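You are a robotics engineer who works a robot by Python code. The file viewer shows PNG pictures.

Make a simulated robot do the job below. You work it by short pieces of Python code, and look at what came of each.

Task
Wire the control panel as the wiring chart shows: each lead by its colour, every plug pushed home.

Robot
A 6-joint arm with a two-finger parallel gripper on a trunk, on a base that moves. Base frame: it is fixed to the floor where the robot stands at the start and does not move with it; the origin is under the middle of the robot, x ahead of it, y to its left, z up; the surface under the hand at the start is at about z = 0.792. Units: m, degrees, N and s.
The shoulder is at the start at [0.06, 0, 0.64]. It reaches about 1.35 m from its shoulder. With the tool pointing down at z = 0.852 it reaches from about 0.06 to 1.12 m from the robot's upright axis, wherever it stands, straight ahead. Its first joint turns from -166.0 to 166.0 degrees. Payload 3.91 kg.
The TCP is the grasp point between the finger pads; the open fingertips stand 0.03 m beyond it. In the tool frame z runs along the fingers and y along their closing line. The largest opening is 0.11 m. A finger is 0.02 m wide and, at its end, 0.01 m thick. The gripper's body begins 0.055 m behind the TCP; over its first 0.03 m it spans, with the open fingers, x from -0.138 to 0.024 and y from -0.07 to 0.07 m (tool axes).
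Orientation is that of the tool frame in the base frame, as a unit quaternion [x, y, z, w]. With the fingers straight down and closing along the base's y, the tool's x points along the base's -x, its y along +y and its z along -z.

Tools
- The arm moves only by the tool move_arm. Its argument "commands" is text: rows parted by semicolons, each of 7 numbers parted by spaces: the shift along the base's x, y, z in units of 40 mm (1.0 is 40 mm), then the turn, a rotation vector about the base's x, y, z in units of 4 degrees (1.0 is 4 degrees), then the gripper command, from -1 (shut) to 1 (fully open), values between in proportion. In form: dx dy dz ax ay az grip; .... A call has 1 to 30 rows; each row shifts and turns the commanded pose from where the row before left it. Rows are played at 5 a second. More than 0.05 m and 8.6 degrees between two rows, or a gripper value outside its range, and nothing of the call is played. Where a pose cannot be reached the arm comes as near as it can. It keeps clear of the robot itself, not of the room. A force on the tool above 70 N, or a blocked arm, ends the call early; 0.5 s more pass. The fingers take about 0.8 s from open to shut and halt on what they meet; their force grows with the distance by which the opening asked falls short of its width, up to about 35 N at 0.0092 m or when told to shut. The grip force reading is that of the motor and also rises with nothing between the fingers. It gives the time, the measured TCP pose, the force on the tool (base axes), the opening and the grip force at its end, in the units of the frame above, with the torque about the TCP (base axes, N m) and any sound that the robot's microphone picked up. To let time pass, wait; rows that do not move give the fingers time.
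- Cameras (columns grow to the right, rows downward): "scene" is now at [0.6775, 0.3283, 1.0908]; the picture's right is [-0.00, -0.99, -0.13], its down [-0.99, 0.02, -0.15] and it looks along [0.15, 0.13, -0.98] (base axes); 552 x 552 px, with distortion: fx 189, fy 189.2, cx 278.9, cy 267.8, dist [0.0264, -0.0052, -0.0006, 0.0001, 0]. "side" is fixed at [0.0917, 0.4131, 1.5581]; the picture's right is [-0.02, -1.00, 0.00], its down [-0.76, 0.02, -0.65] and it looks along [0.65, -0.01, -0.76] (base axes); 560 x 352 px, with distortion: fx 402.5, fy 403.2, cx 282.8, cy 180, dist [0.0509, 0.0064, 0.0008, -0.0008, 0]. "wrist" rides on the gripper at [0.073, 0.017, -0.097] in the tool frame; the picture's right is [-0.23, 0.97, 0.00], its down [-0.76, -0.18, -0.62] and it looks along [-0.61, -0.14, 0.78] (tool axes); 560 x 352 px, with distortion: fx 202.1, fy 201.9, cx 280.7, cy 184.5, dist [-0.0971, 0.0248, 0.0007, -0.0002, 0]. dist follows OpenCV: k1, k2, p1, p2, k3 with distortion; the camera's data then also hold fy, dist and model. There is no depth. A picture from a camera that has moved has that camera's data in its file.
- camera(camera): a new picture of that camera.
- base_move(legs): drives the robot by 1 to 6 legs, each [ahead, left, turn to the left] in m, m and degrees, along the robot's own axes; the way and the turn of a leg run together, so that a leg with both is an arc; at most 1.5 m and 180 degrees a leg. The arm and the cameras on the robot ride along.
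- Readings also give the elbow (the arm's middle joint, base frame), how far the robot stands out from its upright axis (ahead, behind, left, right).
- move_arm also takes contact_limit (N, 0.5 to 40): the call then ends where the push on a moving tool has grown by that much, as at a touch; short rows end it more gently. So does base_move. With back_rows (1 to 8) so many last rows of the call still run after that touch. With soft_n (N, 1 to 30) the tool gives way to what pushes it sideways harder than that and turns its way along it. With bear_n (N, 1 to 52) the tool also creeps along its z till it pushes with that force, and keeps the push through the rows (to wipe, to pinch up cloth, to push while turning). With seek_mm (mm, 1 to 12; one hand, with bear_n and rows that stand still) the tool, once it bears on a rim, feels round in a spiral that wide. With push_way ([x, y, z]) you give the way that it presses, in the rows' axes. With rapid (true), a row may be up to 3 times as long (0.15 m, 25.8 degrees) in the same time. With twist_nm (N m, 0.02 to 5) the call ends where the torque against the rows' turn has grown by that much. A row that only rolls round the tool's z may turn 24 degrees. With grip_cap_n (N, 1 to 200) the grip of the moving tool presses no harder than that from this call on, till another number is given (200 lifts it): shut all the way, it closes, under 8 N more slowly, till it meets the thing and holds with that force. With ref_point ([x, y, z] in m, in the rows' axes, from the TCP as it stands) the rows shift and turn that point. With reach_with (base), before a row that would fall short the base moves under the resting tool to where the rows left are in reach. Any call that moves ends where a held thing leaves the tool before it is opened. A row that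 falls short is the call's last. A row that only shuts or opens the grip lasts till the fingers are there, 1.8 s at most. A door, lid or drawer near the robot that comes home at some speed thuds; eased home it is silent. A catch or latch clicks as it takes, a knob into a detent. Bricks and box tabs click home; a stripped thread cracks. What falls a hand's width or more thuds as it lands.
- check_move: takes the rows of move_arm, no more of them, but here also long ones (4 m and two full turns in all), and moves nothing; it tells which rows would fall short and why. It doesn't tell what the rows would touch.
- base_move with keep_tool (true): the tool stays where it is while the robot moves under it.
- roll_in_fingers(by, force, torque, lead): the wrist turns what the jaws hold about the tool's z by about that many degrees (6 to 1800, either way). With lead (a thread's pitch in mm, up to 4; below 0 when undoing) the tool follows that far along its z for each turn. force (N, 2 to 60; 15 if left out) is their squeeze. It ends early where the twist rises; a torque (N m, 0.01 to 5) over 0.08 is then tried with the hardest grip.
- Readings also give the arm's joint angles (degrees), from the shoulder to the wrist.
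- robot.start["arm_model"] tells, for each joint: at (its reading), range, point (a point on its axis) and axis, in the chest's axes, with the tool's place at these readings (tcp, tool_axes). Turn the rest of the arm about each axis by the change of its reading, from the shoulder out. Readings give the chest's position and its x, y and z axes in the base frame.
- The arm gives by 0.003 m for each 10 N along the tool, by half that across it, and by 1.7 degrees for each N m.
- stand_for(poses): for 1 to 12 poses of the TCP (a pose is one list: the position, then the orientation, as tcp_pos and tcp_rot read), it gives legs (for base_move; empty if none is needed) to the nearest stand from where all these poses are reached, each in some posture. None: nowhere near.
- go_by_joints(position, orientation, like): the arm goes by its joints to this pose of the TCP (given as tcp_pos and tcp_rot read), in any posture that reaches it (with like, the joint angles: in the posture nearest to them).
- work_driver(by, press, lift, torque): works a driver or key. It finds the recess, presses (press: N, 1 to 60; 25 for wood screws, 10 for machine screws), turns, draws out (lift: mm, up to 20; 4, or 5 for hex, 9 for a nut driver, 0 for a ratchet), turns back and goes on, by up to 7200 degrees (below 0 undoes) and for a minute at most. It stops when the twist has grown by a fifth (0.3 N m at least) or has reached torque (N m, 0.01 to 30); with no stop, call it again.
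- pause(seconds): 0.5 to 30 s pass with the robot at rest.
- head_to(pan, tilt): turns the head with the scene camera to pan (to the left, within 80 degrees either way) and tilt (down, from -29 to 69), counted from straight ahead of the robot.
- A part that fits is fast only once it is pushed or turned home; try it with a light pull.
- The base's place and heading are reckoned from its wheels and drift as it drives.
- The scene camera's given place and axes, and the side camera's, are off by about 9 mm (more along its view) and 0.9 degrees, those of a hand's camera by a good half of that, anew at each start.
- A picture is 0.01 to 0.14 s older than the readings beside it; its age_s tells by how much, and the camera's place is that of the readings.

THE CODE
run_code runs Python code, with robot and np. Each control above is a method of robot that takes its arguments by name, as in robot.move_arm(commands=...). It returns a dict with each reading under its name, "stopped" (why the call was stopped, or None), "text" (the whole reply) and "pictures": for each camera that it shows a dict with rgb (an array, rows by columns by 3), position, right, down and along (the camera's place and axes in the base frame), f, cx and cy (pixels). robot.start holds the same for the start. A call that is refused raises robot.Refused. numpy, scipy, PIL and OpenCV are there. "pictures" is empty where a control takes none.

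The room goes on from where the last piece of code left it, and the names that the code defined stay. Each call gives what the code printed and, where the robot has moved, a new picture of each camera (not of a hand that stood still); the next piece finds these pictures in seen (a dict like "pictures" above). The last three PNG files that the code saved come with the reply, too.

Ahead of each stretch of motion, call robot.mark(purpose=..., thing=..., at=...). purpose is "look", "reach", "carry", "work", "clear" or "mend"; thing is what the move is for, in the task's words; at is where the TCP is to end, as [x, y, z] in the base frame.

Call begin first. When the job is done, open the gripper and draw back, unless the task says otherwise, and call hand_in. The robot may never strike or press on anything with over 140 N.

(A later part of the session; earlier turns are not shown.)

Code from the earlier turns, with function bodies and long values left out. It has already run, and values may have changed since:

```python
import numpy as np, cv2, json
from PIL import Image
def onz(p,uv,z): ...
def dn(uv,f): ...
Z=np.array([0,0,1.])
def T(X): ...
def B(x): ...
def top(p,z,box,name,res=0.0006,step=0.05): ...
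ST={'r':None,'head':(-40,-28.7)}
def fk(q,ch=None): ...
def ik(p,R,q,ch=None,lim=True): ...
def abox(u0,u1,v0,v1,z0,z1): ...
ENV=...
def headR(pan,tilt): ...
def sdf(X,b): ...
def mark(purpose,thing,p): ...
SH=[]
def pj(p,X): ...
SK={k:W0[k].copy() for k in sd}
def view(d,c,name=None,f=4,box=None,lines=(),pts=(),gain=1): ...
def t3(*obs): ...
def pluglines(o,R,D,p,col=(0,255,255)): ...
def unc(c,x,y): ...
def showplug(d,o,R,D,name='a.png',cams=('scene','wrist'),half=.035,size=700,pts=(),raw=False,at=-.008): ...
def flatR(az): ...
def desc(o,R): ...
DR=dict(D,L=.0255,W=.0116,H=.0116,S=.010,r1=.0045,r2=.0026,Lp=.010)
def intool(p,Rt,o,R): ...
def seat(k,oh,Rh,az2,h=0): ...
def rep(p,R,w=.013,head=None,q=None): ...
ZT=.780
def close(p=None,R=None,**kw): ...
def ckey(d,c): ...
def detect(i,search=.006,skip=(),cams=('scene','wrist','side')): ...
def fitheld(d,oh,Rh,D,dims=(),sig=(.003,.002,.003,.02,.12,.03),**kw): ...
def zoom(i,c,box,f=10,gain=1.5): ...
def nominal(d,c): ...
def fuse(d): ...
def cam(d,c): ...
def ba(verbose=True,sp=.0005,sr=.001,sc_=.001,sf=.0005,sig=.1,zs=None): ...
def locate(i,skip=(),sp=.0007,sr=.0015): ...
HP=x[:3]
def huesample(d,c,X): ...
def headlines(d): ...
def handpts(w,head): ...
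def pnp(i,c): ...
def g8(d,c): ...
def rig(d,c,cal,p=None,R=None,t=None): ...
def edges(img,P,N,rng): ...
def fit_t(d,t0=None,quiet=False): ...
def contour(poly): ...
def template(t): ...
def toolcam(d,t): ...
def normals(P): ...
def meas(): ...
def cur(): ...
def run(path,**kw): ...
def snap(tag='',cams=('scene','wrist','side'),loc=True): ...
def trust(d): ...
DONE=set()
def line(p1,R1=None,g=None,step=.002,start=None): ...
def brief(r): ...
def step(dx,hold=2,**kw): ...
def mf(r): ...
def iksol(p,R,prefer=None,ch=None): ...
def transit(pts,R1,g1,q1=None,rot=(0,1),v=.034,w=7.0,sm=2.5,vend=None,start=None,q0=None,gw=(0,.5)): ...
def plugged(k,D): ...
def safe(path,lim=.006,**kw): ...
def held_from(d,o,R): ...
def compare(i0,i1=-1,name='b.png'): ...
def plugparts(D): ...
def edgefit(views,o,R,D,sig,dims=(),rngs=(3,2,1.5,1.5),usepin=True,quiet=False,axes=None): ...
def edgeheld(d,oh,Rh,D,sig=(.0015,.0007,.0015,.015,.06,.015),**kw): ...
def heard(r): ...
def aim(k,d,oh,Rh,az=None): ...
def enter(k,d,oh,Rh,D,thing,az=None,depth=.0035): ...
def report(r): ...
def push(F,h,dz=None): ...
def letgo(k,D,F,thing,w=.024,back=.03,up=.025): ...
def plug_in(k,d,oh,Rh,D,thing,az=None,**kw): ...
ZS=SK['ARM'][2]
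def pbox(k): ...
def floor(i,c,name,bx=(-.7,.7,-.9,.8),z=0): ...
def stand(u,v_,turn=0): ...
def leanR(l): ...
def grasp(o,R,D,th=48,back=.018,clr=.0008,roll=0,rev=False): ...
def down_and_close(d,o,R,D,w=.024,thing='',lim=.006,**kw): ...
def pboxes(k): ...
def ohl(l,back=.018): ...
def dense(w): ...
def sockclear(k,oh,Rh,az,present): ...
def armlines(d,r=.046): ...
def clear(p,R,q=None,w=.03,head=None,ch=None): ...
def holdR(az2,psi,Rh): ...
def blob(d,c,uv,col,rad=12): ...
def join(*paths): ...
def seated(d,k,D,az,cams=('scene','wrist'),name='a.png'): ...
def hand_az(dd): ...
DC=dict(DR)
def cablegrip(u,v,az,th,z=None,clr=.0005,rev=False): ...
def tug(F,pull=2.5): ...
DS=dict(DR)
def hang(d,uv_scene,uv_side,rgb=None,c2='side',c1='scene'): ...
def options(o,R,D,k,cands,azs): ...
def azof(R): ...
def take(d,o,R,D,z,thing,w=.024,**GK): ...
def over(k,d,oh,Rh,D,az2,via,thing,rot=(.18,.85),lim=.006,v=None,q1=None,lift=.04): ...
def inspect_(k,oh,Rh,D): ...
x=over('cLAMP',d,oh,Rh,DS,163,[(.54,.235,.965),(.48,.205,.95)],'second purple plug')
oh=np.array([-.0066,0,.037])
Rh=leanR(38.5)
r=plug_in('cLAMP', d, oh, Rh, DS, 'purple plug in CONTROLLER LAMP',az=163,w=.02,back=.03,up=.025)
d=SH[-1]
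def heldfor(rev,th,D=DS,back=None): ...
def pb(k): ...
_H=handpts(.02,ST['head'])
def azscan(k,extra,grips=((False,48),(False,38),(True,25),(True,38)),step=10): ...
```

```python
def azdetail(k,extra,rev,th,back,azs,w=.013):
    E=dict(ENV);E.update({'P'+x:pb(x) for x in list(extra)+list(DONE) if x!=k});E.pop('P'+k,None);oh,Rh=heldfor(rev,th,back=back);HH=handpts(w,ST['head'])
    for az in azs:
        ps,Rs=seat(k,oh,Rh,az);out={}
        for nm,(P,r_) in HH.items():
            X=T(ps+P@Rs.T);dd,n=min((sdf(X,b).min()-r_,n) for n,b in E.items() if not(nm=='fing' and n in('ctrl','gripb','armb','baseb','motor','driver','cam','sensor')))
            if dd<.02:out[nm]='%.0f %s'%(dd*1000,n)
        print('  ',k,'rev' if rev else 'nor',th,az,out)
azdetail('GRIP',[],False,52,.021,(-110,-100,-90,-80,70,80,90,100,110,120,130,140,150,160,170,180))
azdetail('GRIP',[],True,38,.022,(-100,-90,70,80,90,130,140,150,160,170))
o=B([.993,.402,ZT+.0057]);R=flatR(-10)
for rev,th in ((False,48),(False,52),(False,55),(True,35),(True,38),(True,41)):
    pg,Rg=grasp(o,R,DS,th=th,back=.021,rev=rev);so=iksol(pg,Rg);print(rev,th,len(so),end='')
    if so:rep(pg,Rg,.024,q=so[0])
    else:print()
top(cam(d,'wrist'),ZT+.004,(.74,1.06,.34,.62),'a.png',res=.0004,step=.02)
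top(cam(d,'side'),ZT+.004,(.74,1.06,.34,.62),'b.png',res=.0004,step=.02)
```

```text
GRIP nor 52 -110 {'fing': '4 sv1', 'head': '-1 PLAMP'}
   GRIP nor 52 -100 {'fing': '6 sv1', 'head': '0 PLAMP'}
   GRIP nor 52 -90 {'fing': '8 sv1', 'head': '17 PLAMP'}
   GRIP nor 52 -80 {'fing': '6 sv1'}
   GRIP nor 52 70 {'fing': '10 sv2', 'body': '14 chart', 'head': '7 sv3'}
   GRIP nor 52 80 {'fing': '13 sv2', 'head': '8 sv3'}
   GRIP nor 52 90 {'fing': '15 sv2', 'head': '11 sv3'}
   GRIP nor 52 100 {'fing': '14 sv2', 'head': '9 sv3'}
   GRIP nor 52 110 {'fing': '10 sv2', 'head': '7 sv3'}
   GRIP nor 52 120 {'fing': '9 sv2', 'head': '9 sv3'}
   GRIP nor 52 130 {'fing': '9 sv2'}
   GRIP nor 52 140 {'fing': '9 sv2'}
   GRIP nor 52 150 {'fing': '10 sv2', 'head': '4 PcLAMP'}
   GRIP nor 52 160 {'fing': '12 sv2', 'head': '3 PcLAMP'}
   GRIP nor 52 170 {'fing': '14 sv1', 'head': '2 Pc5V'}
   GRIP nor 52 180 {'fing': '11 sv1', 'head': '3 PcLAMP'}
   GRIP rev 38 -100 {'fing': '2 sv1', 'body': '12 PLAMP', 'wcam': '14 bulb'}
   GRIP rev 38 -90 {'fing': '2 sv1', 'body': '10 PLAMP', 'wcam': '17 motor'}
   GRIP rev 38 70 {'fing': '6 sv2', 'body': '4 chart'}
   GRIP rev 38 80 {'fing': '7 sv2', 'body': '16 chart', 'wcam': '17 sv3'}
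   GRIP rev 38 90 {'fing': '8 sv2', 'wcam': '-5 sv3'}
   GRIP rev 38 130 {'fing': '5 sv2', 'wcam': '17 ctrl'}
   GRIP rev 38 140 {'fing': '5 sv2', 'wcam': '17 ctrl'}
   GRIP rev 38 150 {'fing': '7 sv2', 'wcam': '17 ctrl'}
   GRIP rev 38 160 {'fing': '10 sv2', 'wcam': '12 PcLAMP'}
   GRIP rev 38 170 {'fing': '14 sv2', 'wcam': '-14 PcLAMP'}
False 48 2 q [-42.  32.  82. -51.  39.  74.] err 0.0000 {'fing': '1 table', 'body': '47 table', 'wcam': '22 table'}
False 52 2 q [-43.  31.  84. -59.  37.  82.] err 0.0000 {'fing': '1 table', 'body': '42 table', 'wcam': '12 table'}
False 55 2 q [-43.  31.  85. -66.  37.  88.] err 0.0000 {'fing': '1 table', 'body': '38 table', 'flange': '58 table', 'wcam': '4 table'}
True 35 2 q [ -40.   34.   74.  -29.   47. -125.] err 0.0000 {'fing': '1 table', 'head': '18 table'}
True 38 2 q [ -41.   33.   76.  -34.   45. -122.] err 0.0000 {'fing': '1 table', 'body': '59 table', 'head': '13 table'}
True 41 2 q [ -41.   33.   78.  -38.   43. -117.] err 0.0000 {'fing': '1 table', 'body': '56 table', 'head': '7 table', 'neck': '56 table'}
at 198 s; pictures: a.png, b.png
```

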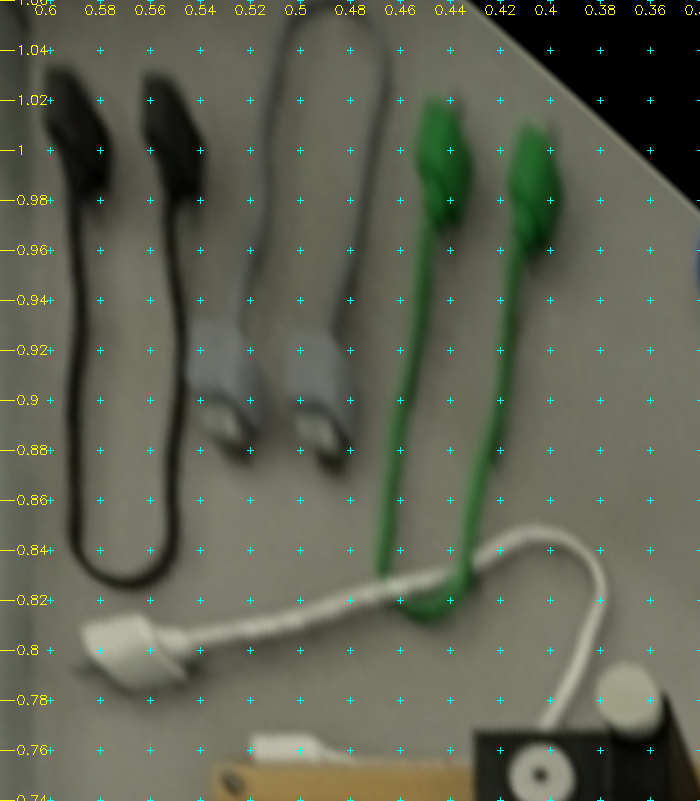

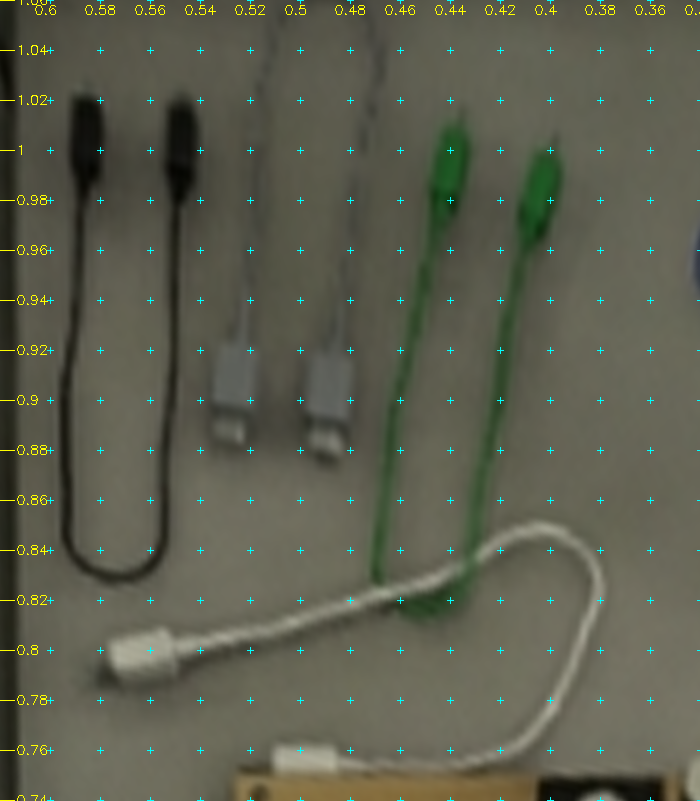

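```python
def minclear(p,R,q,w=.014,ch=None,skip=('fing',)):
    c=clear(p,R,q,w,None,ch);return min((v[0],k+'/'+v[1]) for k,v in c.items() if k not in skip)
import time;t0=time.time()
def search(u,v,azs,ths,ch=None,z=None):
    out=[]
    for rev in (False,True):
        q=None
        for az in azs:
            for th in ths:
                if rev and th>40:continue
                pg,Rg=cablegrip(u,v,az,th,rev=rev,z=z)
                if q is None:
                    so=iksol(pg,Rg,np.array([0,30,80,30,50,0.]),ch)
                    if not so:continue
                    q=so[0]
                q1,e=ik(pg,Rg,q,ch)
                if e>1e-3:q=None;continue
                q=q1;dd,n=minclear(pg,Rg,q,ch=ch);out.append((round(dd*1000),n,rev,az,th,np.round(q).astype(int).tolist()))
    return sorted(out,reverse=True)
for nm,(u,v) in (('yU far',(.954,-.119)),('yU mid',(.94,-.125)),('y near leg',(.921,-.10)),('orange',(.987,-.068))):
    print(nm)
    for x in search(u,v,range(30,101,10),(30,38,44,48,52))[:5]:print('   ',x)
print(time.time()-t0)
```

```text
yU far
    (-7, 'flange/chart', False, 30, 52, [4, 23, 98, 66, 38, -92])
    (-8, 'body/tools', True, 50, 30, [2, 28, 83, 31, 59, 103])
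    (-8, 'body/tools', False, 50, 30, [2, 28, 83, 31, 59, -77])
    (-9, 'flange/chart', False, 30, 48, [3, 23, 96, 58, 38, -84])
    (-9, 'body/block', False, 40, 52, [5, 25, 94, 64, 47, -97])
yU mid
    (-1, 'body/block', False, 40, 44, [4, 24, 93, 51, 47, -86])
    (-3, 'body/block', True, 50, 30, [2, 27, 85, 32, 58, 102])
    (-3, 'body/block', True, 40, 38, [3, 25, 91, 42, 49, 102])
    (-3, 'body/block', False, 50, 30, [2, 27, 85, 32, 58, -78])
    (-3, 'body/block', False, 40, 38, [3, 25, 91, 42, 49, -78])
y near leg
    (3, 'body/chart', True, 60, 38, [3, 26, 88, 42, 62, 86])
    (3, 'body/chart', False, 60, 38, [3, 26, 88, 42, 62, -94])
    (0, 'body/tools', True, 70, 38, [4, 28, 84, 41, 69, 79])
    (0, 'body/tools', False, 70, 38, [4, 28, 84, 41, 69, -101])
    (-1, 'body/chart', False, 50, 52, [5, 24, 96, 62, 55, -103])
orange
    (-5, 'fore/chart', False, 50, 52, [2, 29, 88, 61, 54, -98])
    (-13, 'fore/chart', False, 50, 48, [1, 29, 86, 55, 54, -93])
    (-19, 'wrist/tools', False, 60, 52, [3, 32, 83, 58, 63, -102])
    (-22, 'fore/chart', False, 50, 44, [1, 29, 85, 49, 54, -88])
    (-25, 'wrist/tools', False, 60, 48, [2, 32, 82, 53, 62, -98])
4.203258514404297
at 198 s; pictures: none, as the robot has not moved
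```

```python
def boxlines(b,col=(0,255,255)):
    c,R,h=b;L=[]
    for i in range(3):
        j,k=(i+1)%3,(i+2)%3
        for s1 in(1,-1):
            for s2 in(1,-1):
                e=np.zeros((2,3));e[:,i]=[-h[i],h[i]];e[:,j]=s1*h[j];e[:,k]=s2*h[k];L.append(([B(x) for x in c+e@R.T],col))
    return L
def envlines(ks): return sum((boxlines(ENV[k]) for k in ks),[])
print({k:(np.round(ENV[k][0],3),np.round(ENV[k][2],3)) for k in('chart','chartfoot','strut')})
ks=['block','tools','tool2','chart','chartfoot']
a=view(SH[47],'side',None,8,(420,30,520,160),envlines(ks));b=view(SH[47],'side',None,8,(420,30,520,160))
Image.fromarray(np.hstack([a,b])).save('a.png')
a=view(SH[27],'scene',None,6,(340,0,460,170),envlines(ks));b=view(SH[27],'scene',None,6,(340,0,460,170),gain=1.3)
Image.fromarray(np.hstack([a,b])).save('b.png')
for i,s in enumerate(SH):
    for c in('scene','wrist'):
        if c in s and i>2:
            p=cam(s,c);uv=pj(p,B([.93,-.195,.85]))[0];h,w=p['rgb'].shape[:2]
            if 0<uv[0]<w and 0<uv[1]<h:print(i,c,np.round(uv),T(p['position']),end='; ')
```

```text
{'chart': (array([0.828, 0.058, 0.93 ]), array([0.004, 0.212, 0.152])), 'chartfoot': (array([0.836, 0.059, 0.782]), array([0.056, 0.213, 0.002])), 'strut': (array([0.858, 0.058, 0.89 ]), array([0.028, 0.128, 0.11 ]))}
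3 wrist [355. 178.] [0.7904 0.4794 0.9191]; 4 wrist [350. 188.] [0.8464 0.449  0.823 ]; 5 wrist [351. 191.] [0.8446 0.4493 0.8191]; 6 wrist [351. 191.] [0.8445 0.4498 0.8194]; 7 wrist [382. 236.] [0.752  0.4338 1.0614]; 8 wrist [389. 314.] [0.7586 0.4392 1.3075]; 9 wrist [388. 314.] [0.7588 0.4394 1.3072]; 10 wrist [471. 272.] [0.5851 0.1817 1.306 ]; 11 wrist [470. 271.] [0.5857 0.1814 1.3065]; 20 scene [308. 332.] [0.5085 0.1171 0.843 ]; 21 scene [307. 322.] [0.4946 0.1305 0.8682]; 26 scene [352.  79.] [0.5487 0.1246 0.9172]; 26 wrist [257. 136.] [0.4437 0.1772 0.839 ]; 27 scene [346.  89.] [0.5229 0.1369 0.9281]; 27 wrist [257. 130.] [0.4197 0.1896 0.8479]; 28 scene [346.  89.] [0.5229 0.1369 0.9281]; 28 wrist [257. 130.] [0.4197 0.1896 0.8479]; 31 scene [319.  63.] [0.5482 0.1999 0.9173]; 31 wrist [278. 135.] [0.4574 0.2764 0.8418]; 32 scene [315.  82.] [0.5238 0.2187 0.9283]; 32 wrist [277. 126.] [0.4349 0.2933 0.8487]; 33 scene [317.  81.] [0.5237 0.2185 0.9291]; 33 wrist [276. 126.] [0.434  0.2925 0.8499]; 34 wrist [248. 199.] [0.9754 0.3811 0.867 ]; 35 wrist [253. 214.] [0.9835 0.3604 0.8225]; 36 wrist [255. 212.] [0.9832 0.4165 0.8236]; 37 wrist [261. 212.] [0.9951 0.3709 0.8229]; 38 wrist [253. 213.] [0.9905 0.3628 0.8227]; 39 wrist [100. 180.] [0.5814 0.3104 1.2994]; 40 wrist [100. 180.] [0.5815 0.3105 1.2993]; 41 wrist [100. 180.] [0.5815 0.3106 1.2993]; 42 scene [376. 335.] [0.6271 0.1722 0.8524]; 43 scene [369. 319.] [0.6206 0.1948 0.8674]; 46 scene [177. 300.] [0.49   0.2403 0.8337]; 47 scene [181. 294.] [0.4682 0.2479 0.8498];
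at 198 s; pictures: a.png, b.png
```

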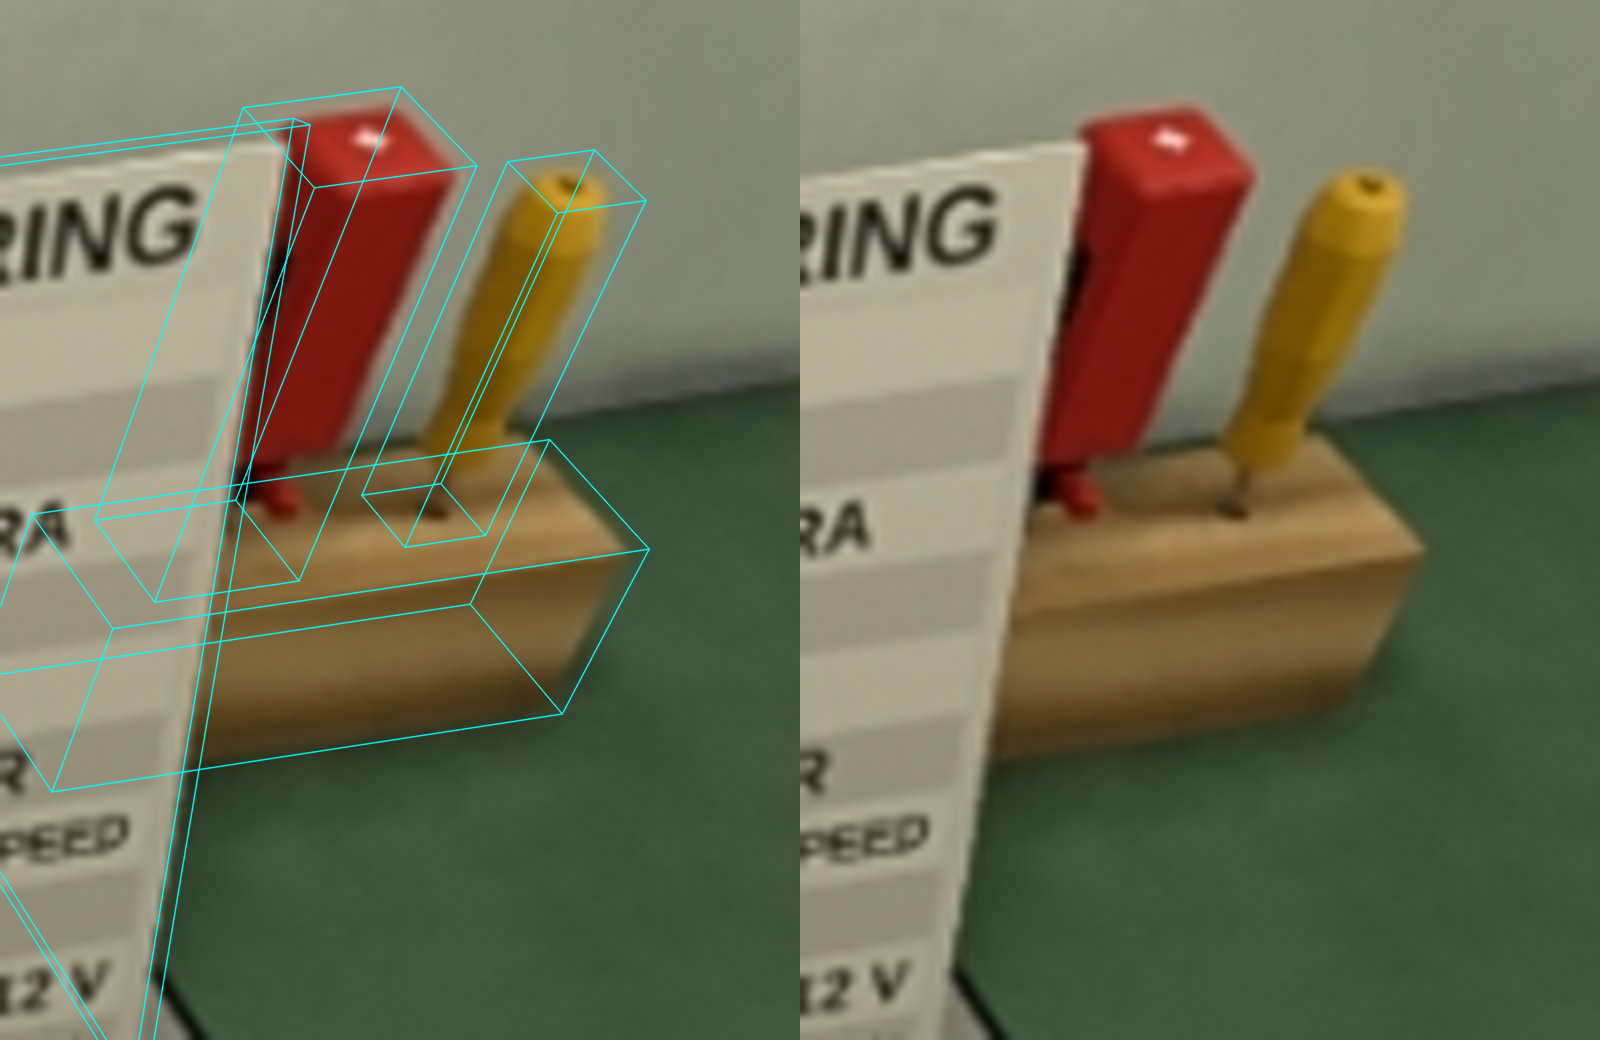

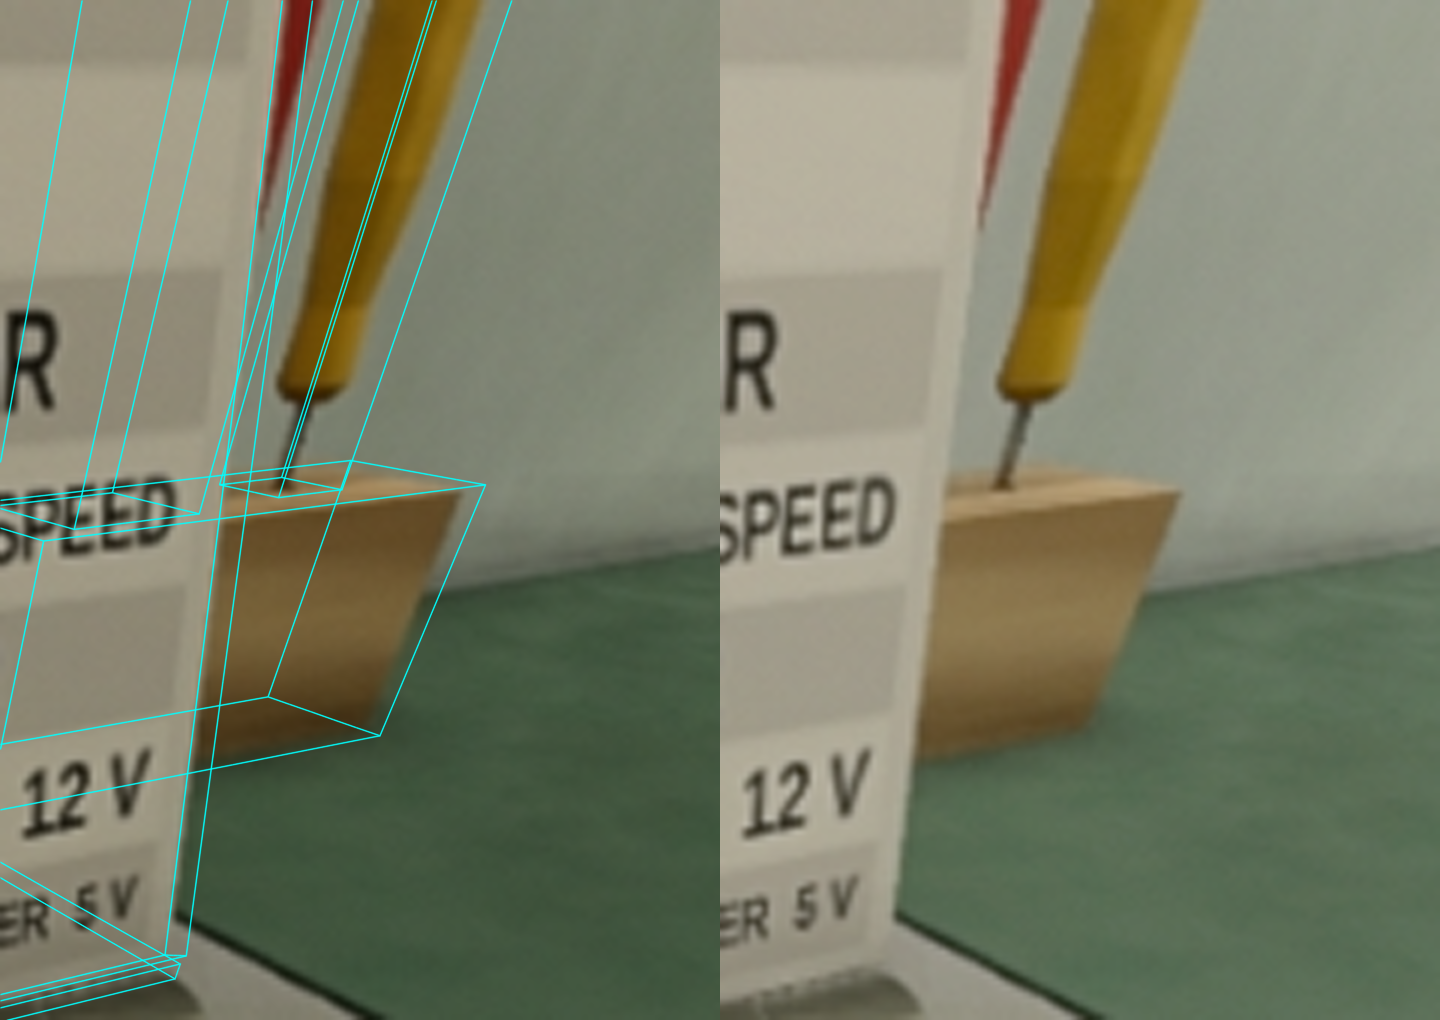

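```python
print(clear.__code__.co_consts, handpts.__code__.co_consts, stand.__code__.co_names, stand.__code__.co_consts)
ks=['block','tools','tool2']
ims=[view(SH[34],'wrist',None,8,(200,150,290,230),gain=1.5),view(SH[36],'wrist',None,8,(210,160,300,240),gain=1.5)]
ims2=[view(SH[39],'wrist',None,8,(0,150,90,230),gain=1.2),view(SH[39],'wrist',None,8,(0,150,90,230),envlines(ks+['chart']),gain=1.2)]
Image.fromarray(np.vstack([np.hstack(ims),np.hstack(ims2)])).save('a.png')
ims=[view(SH[i],'side',None,5,bx,armlines(SH[i]),gain=1.4) for i,bx in ((34,(165,55,325,215)),(29,(270,115,430,275)))]
Image.fromarray(np.hstack(ims)).save('b.png')
```

```text
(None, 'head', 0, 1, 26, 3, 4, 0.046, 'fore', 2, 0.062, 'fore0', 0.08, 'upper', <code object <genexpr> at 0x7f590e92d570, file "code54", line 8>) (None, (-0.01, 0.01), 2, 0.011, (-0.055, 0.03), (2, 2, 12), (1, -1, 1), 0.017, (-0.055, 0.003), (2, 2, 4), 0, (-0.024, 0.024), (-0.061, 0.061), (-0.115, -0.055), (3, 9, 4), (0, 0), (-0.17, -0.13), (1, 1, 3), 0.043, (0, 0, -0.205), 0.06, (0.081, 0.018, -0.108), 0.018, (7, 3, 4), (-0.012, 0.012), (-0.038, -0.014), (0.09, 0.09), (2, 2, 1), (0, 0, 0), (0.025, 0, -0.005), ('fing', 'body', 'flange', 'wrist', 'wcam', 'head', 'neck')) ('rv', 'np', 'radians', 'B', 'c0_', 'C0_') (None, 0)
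at 198 s; pictures: a.png, b.png
```

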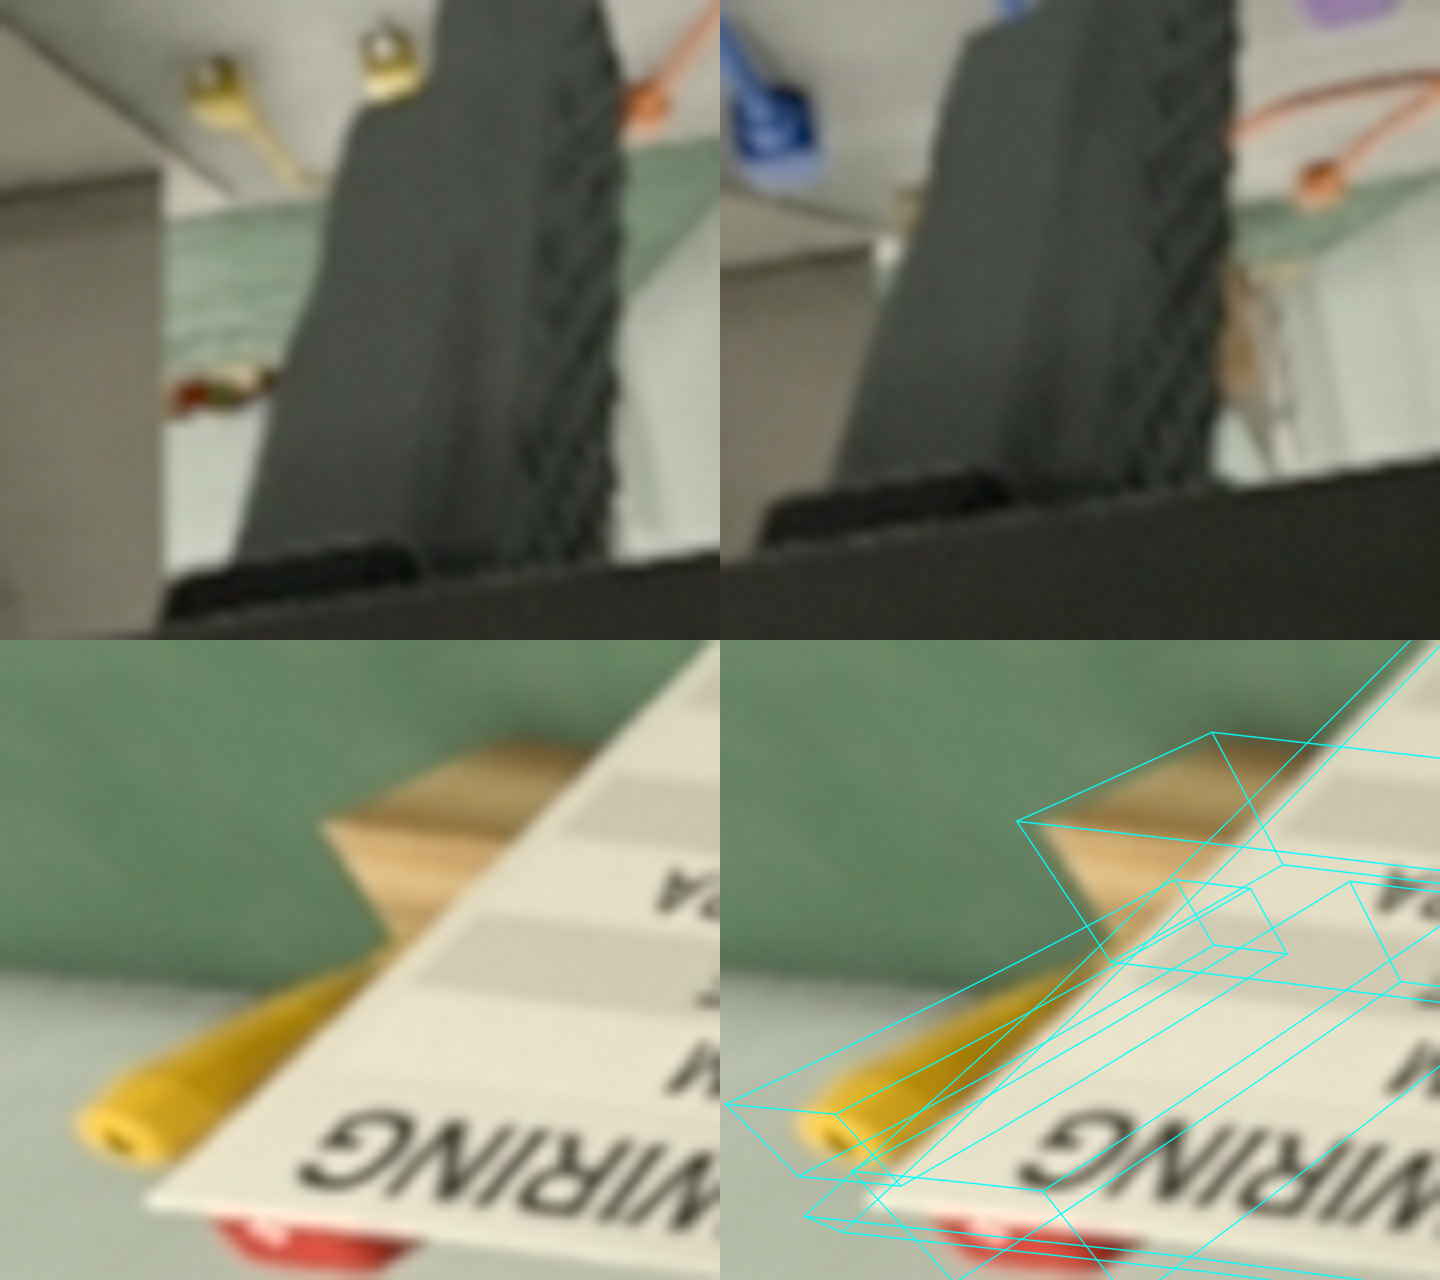

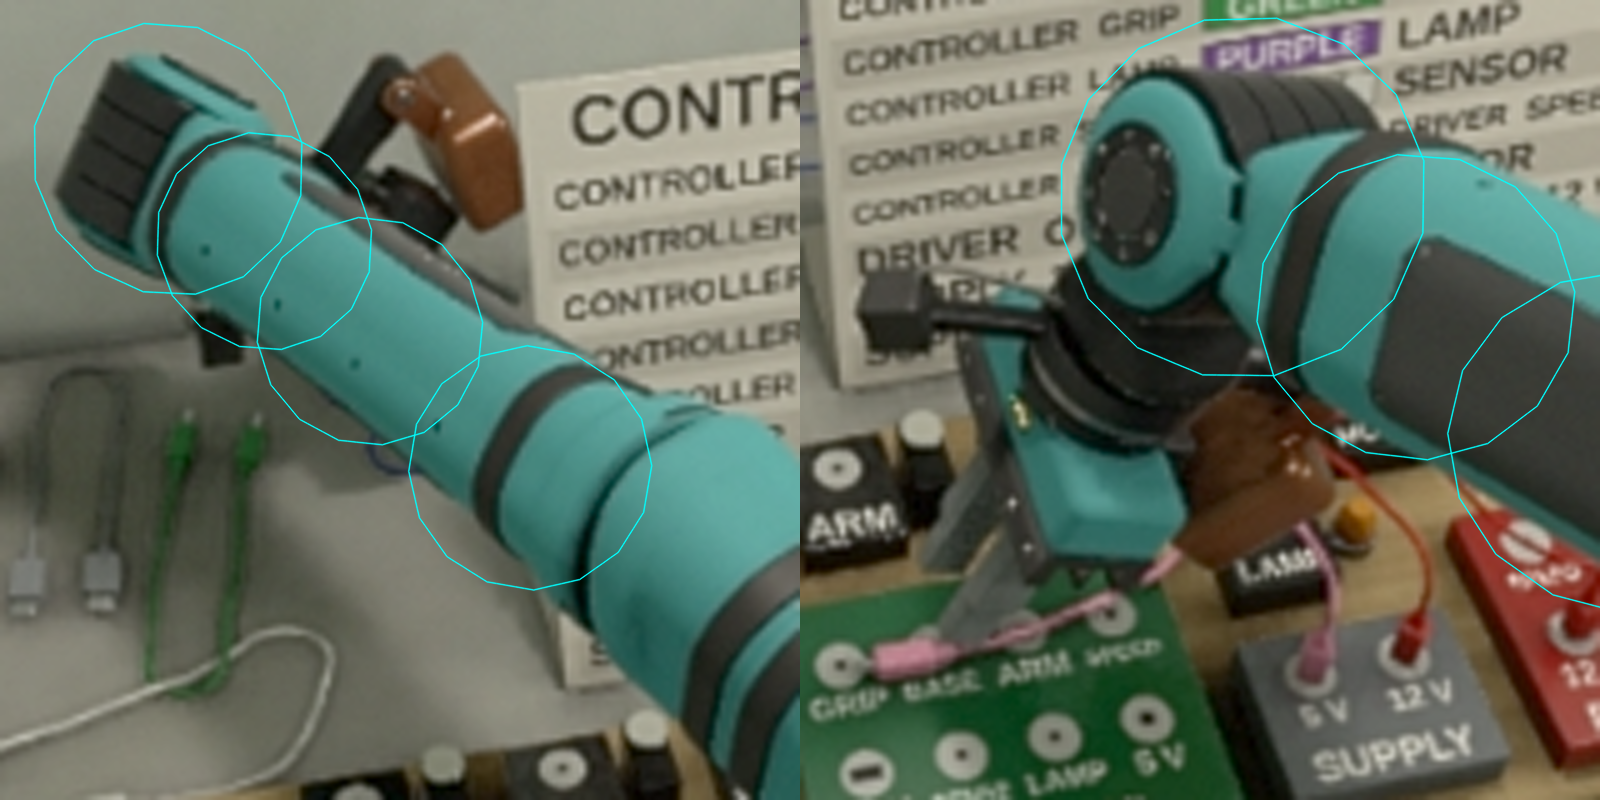

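```python
s=SH[34];FIT={}
for nm,(u,v,az),D in (('o1',(.987,-.078,-93),DS),('o2',(1.024,-.082,-93),DS),('y1',(.922,.040,90),DR),('y2',(.961,.040,90),DR)):
    o,R,D2=edgefit([(s,'scene')],B([u,v,ZT+.0057]),flatR(az),D,[.005,.003,.0002,.01,.01,.06],rngs=(4,3,2,1.5),usepin=False);desc(o,R);FIT[nm]=(o,R,D2)
Image.fromarray(view(s,'scene',None,8,(310,0,470,130),sum((pluglines(*FIT[k],cam(s,'scene')) for k in FIT),[]),gain=1.3)).save('a.png')
Image.fromarray(view(SH[37],'scene',None,10,(380,0,500,60),gain=1.3)).save('b.png')
print(ST['r']['text'])
```

```text
edge fit: moved mm [ 2.4 -1.2 -0. ] deg [-0.   0.3 -1.1] +- [0.8 0.4 0.2] [0.6 0.5 1.2] {'scene': 44} res 0.16 {}
 plug front [ 0.9857 -0.0804  0.7857] az -94.1 pitch -0.3 roll -0.0
 edge fit: moved mm [ 4.  -1.3  0. ] deg [ 0.1  0.  -3.1] +- [1.  0.3 0.2] [0.6 0.6 1.1] {'scene': 33} res 0.12 {}
 plug front [ 1.0225 -0.086   0.7857] az -96.1 pitch -0.0 roll 0.1
 edge fit: moved mm [-0.2 -0.3  0. ] deg [-0.1 -0.  -1. ] +- [0.5 0.3 0.2] [0.6 0.5 0.9] {'scene': 42} res 0.08 {}
 plug front [0.9223 0.0398 0.7857] az 89.0 pitch 0.0 roll -0.1
 edge fit: moved mm [-0.9  0.9 -0. ] deg [-0.1 -0.4 -0.6] +- [0.6 0.3 0.2] [0.6 0.5 0.8] {'scene': 44} res 0.07 {}
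 plug front [0.9601 0.0391 0.7857] az 89.4 pitch 0.4 roll -0.1
time_s: 198.1
tcp_pos: [0.4537, 0.3343, 0.8858]
tcp_rot: [0.899, -0.043, 0.434, 0.021]
wrist_force: [0.5, 0.8, 0.4]
wrist_torque: [0.04, -0.02, 0.0]
grip_width: 0.0196
grip_force: 0.1
joint angles: [-56.3, -12.7, 0.0, 130.5, -61.5, 51.8, -82.2]
elbow: [0.0135, -0.0714, 1.2274]
joints allow a turn about the tool's z of: [250.0, -90.0]
robot x, y, heading: [-0.0007, 0.001, -0.1]
stands out: [0.486, 0.305, 0.411, 0.305]
chest position: [0.0608, 0.0005, 0.64]
chest axes: [[1.0, 0.0, -0.0015], [0.0, 1.0, -0.0007], [0.0015, 0.0007, 1.0]]
head pan, tilt: [0.1, 29.8]
at 198 s; pictures: a.png, b.png
```

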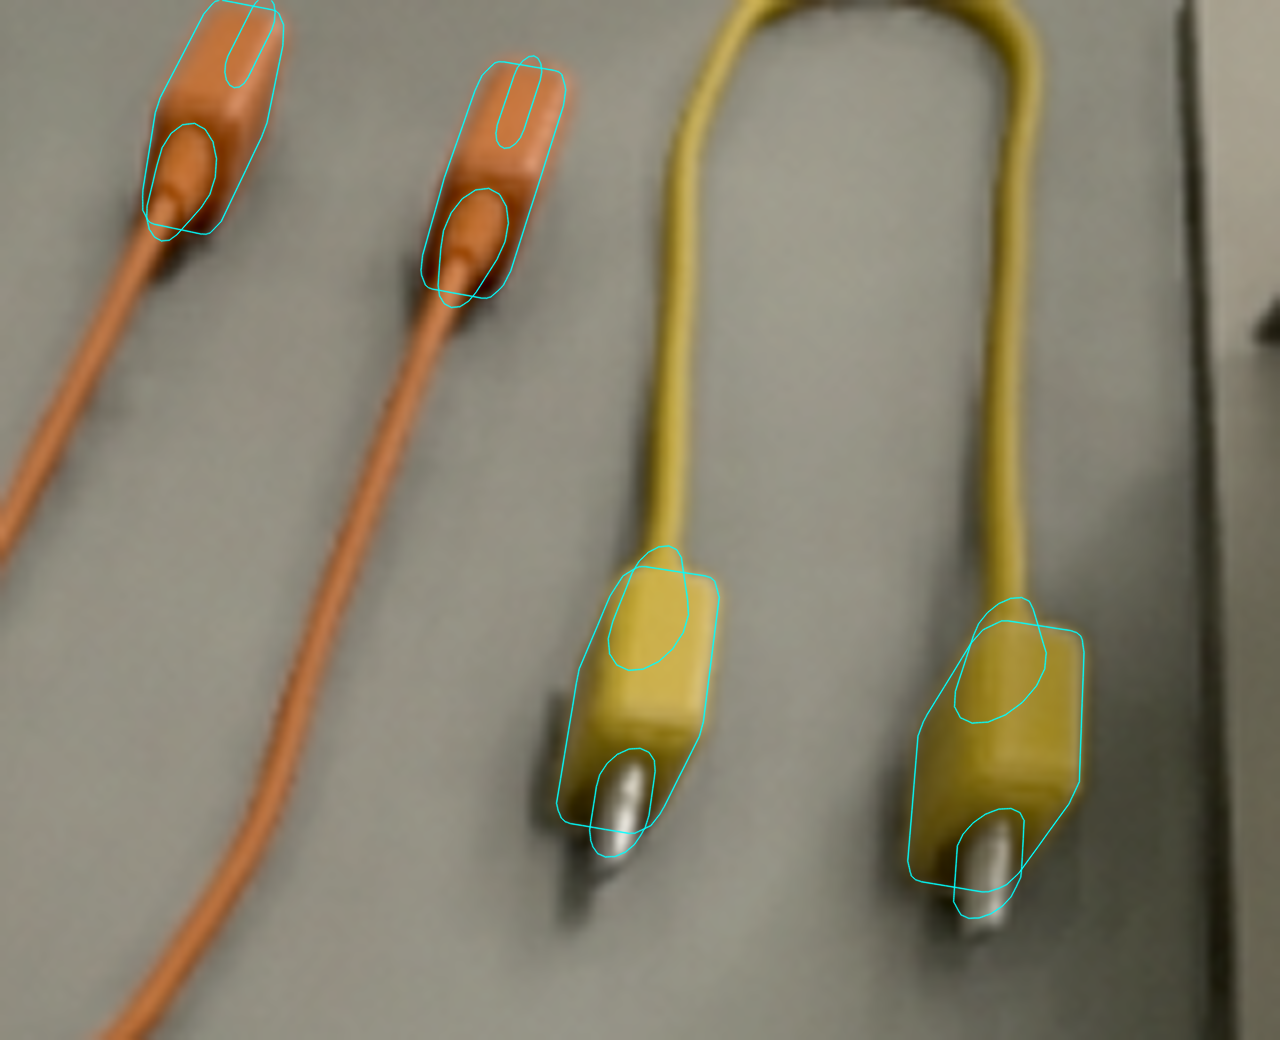

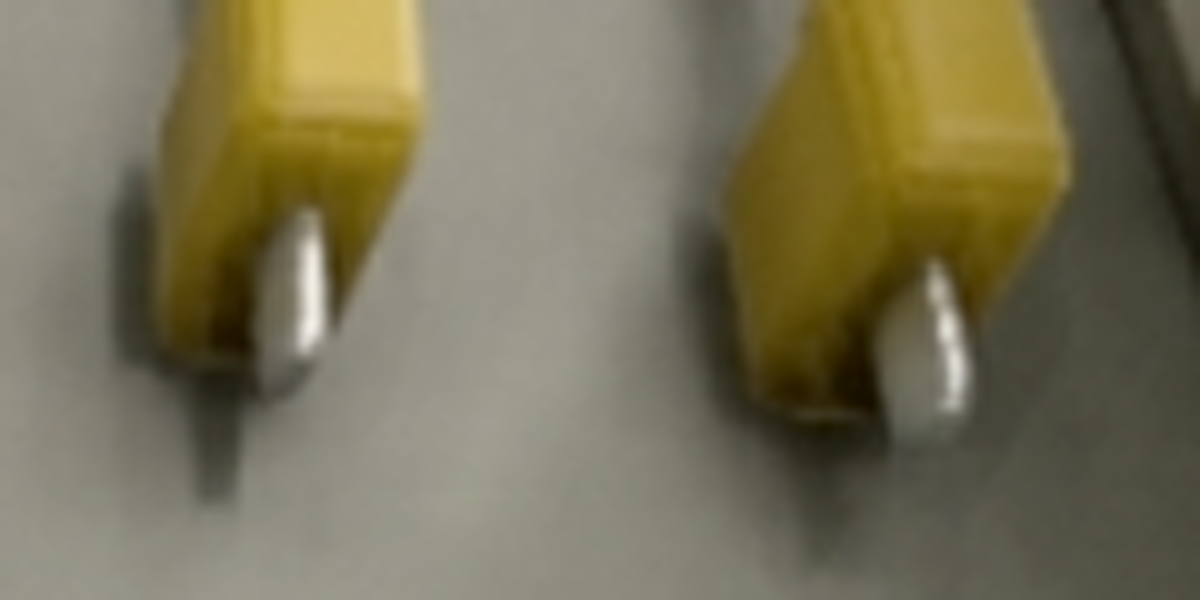

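```python
def edgepts(b,st=.006):
    c,R,h=b;P=[]
    for i in range(3):
        j,k=(i+1)%3,(i+2)%3;n=max(2,int(2*h[i]/st)+1)
        for s1 in(1,-1):
            for s2 in(1,-1):
                e=np.zeros((n,3));e[:,i]=np.linspace(-h[i],h[i],n);e[:,j]=s1*h[j];e[:,k]=s2*h[k];P.append(c+e@R.T)
    return np.concatenate(P)
def bsd(X,c,h): d=np.abs(X-c)-h;return np.linalg.norm(np.maximum(d,0),axis=1)+np.minimum(d.max(1),0)
def cyl(X,c,a,r,hl):
    Y=X-c;t=Y@a;rad=np.linalg.norm(Y-t[:,None]*a,axis=1);d=np.c_[rad-r,np.abs(t)-hl];return np.linalg.norm(np.maximum(d,0),axis=1)+np.minimum(d.max(1),0)
def seg(X,a,b,r):
    t=np.clip((X-a)@(b-a)/((b-a)@(b-a)),0,1);return np.linalg.norm(X-a-t[:,None]*(b-a),axis=1)-r
_Hh=handpts(.012,ST['head'])['head'][0];_HR=headR(*ST['head']);_hl=(_Hh-HP)@_HR;HC,HH=(_hl.max(0)+_hl.min(0))/2,(_hl.max(0)-_hl.min(0))/2;print(HC,HH,HP)
RB=np.array([B(e) for e in np.eye(3)]).T
def gapobs(ks=('chart','strut','block','tools','tool2')):
    P=[edgepts(ENV[k]) for k in ks];N=np.concatenate([[k]*len(p) for k,p in zip(ks,P)]);P=np.concatenate(P);k=P[:,1]<.02;return P[k]@RB.T,N[k]
GO=gapobs()
def fine(p,R,q,w=.014,ch=None,obs=None):
    X,N=obs or GO;Y=(X-p)@R;_,_,pts,axs=fk(q,ch);f=pts[3]-pts[4];f/=np.linalg.norm(f)
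    D={'fing':np.minimum(bsd(Y,np.array([0,0,-.026]),np.array([.01,w/2+.017,.029])),bsd(Y,np.array([0,0,.015]),np.array([.01,w/2+.011,.015]))),
       'body':bsd(Y,np.array([0,0,-.085]),np.array([.024,.061,.03])),'flange':cyl(Y,np.array([0,0,-.145]),np.array([0,0,1.]),.043,.03),
       'wrist':cyl(X,pts[4],axs[4],.042,.048),'wcam':np.minimum(seg(Y,np.array([.081,.018,-.108]),np.array([.083,.018,-.11]),.019),seg(Y,np.array([.04,.01,-.13]),np.array([.078,.018,-.118]),.012)),
       'head':bsd((Y-HP)@_HR,HC,HH),'neck':seg(Y,np.array([-.04,0,-.145]),HP,.018),'fore':seg(X,pts[4]+.075*f,pts[3],.046)}
    out={k:(float(v.min()),N[v.argmin()]) for k,v in D.items()}
    for k,(P,r_) in handpts(w,ST['head']).items():
        if k=='fing':continue
        Xt=T(p+P@R.T)
        for n in ('table','table2','wallB','chart','block','tools','strut'):
            if k in('wrist','flange') and n not in('table','table2','wallB'):continue
            dd=float(sdf(Xt,ENV[n]).min()-r_)
            if dd<out[k][0]:out[k]=(dd,n)
    return out
def gp(x,rev,pt):
    az,th,ro=x[:3];Rp=flatR(az);return grasp(B([pt[0],pt[1],ZT+.0016]),Rp,DC,th=th,back=0,clr=0,rev=rev,roll=ro)
def score(x,rev,pt,q0,w=.014):
    ch=stand(x[3],x[4]);pg,Rg=gp(x,rev,pt);q,e=ik(pg,Rg,q0,ch)
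    if e>1e-3:return -1,q0,{}
    c=fine(pg,Rg,q,w,ch);return min(v[0] for v in c.values()),q,c
rng=np.random.default_rng(0)
def opt(pt,azr,rev,bu=(0,.12),bv=(-.8,0),ror=10,n=500,w=.014):
    lo=np.array([azr[0],0,-ror,bu[0],bv[0]]);hi=np.array([azr[1],55 if not rev else 40,ror,bu[1],bv[1]]);best=(-2,None,None,None)
    for it in range(n):
        if it<n//3:x=lo+(hi-lo)*rng.random(5);q0=np.array([-x[4]*-40,30,85,45,50,-90. if not rev else 90.])
        else:x=np.clip(best[1]+(hi-lo)*rng.normal(size=5)*(.12 if it<2*n//3 else .03),lo,hi);q0=best[2]
        s_,q,c=score(x,rev,pt,q0,w)
        if s_>best[0]:best=(s_,x,q,c)
    print('rev' if rev else 'nor','%.0f'%(best[0]*1000),np.round(best[1],2),np.round(best[2]),{k:'%.0f %s'%(a*1000,b) for k,(a,b) in best[3].items() if a<best[0]+.012});return best
t0=time.time()
for nm,pt,azr in (('yU far',(.954,-.119),(20,80)),('y near',(.921,-.105),(60,115)),('orange body',(.9865,-.078),(20,110)),('orange pin',(.985,-.088),(30,110))):
    print(nm)
    for rev in(False,True):opt(pt,azr,rev,n=300)
print(time.time()-t0)
```

```text
[ 0.    -0.024  0.059] [0.04  0.018 0.031] [-0.0846 -0.0005 -0.1316]
yU far
nor 5 [69.53 13.57 -3.42  0.06 -0.8 ] [-50.  52.  39.   4.  76. -32.] {'wrist': '5 tools', 'fore': '5 chart'}
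rev -2 [50.07 33.54 -5.35  0.04 -0.65] [-43.  33.  76.  10.  38. 154.] {'body': '-2 tools', 'flange': '5 chart', 'wrist': '-2 chart', 'head': '-0 block'}
y near
nor 5 [ 86.69  38.87 -10.     0.11  -0.47] [-30.  20.  98.  46.  47. -99.] {'body': '6 tools', 'flange': '5 tools', 'wrist': '12 tools', 'head': '5 strut'}
rev 4 [62.82 29.99  2.65  0.11 -0.72] [-48.  32.  76.  21.  47. 143.] {'body': '4 tools', 'flange': '13 chart', 'wrist': '4 tools', 'head': '5 block'}
orange body
nor 7 [54.84 49.32 -7.44  0.11 -0.8 ] [-52.  38.  72.  16.  21. -30.] {'body': '7 block', 'flange': '10 block', 'wrist': '8 tools', 'wcam': '12 table2'}
rev 1 [72.43 11.61  7.04  0.11 -0.64] [-44.  44.  54.  13.  78. 139.] {'head': '7 block', 'fore': '1 chart'}
orange pin
nor 6 [81.7   5.77  1.23  0.12 -0.8 ] [-52.  69.   5.   5. 103. -39.] {'fore': '6 tools'}
rev 5 [110.     6.76   5.83   0.08  -0.72] [-47.  68.   6.   9. 109. 109.] {'wrist': '14 wallB', 'head': '15 block', 'fore': '5 tools'}
18.30000901222229
at 198 s; pictures: none, as the robot has not moved
```

```python
sd=cam(SH[47],'side')
def sp8(x,y): return np.array([420,30])+dn((x-800,y),8)
print(dn((0,0),8))
# red driver's top face and block corners as seen by the side camera, cut with heights
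for nm,px,zs in (('drv top BL',(1085,125),(1.0,1.005)),('drv top BR',(1195,107),(1.0,1.005)),('drv top FR',(1255,175),(1.0,1.005)),('drv top FL',(1145,192),(1.0,1.005)),('bit',(1082,512),(.85,)),('yhole',(1232,511),(.85,)),('blk FR',(1424,548),(.85,)),('blk BR',(1320,437),(.85,)),('blk FR low',(1340,703),(.777,)),('chart TR',(1088,145),(1.07,1.074))):
    print(nm,[np.round(T(onz(sd,sp8(*px),z)).ravel(),4) for z in zs])
s27=cam(SH[27],'scene');f6=lambda x,y:np.array([340,0])+dn((x-720,y),6)
w39=cam(SH[39],'wrist');f8=lambda x,y:np.array([0,150])+dn((x,y-640),8)
print('blk FR',t3((sd,sp8(1424,548)),(s27,f6(1181,492)),(w39,f8(320,822))))
print('yhole',t3((sd,sp8(1232,511)),(s27,f6(1003,488))))
print('chart TR',t3((sd,sp8(1088,145)),(w39,f8(143,1203))))
print('blk FR low',t3((sd,sp8(1340,703)),(s27,f6(1093,722))))
print('drv FR',t3((sd,sp8(1255,175)),(w39,f8(212,1218))))
for i in (20,21,42,43):
    pass
Image.fromarray(np.hstack([view(SH[i],'scene',None,7,bx,gain=1.3) for i,bx in ((21,(260,290,350,420)),(20,(260,300,350,430)))])).save('a.png')
```

```text
[-0.4375 -0.4375]
drv top BL [array([ 0.9834, -0.2318,  1.    ]), array([ 0.9761, -0.2262,  1.005 ])]
drv top BR [array([ 0.9852, -0.2699,  1.    ]), array([ 0.9779, -0.264 ,  1.005 ])]
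drv top FR [array([ 0.9457, -0.2686,  1.    ]), array([ 0.9388, -0.2626,  1.005 ])]
drv top FL [array([ 0.9447, -0.2317,  1.    ]), array([ 0.9378, -0.2261,  1.005 ])]
bit [array([ 0.974 , -0.2805,  0.85  ])]
yhole [array([ 0.9632, -0.3312,  0.85  ])]
blk FR [array([ 0.9301, -0.3841,  0.85  ])]
blk BR [array([ 0.9954, -0.3827,  0.85  ])]
blk FR low [array([ 0.9339, -0.3865,  0.777 ])]
chart TR [array([ 0.8719, -0.1498,  1.07  ]), array([ 0.8662, -0.1454,  1.074 ])]
blk FR (array([ 0.9297, -0.3844,  0.8489]), [array([0. , 0.4]), array([ 0.5, -0.4]), array([0.3, 0.4])])
yhole (array([ 0.9646, -0.3321,  0.849 ]), [array([-0.1, -0. ]), array([0.1, 0. ])])
chart TR (array([ 0.8741, -0.1514,  1.0687]), [array([ 0. , -0.1]), array([ 0.1, -0.1])])
blk FR low (array([ 0.9274, -0.3818,  0.7822]), [array([0.4, 0.3]), array([-0.5, -0.2])])
drv FR (array([ 0.9759, -0.2921,  0.985 ]), [array([ 0.3, -2.3]), array([ 1.6, -2.1])])
at 198 s; pictures: a.png
```

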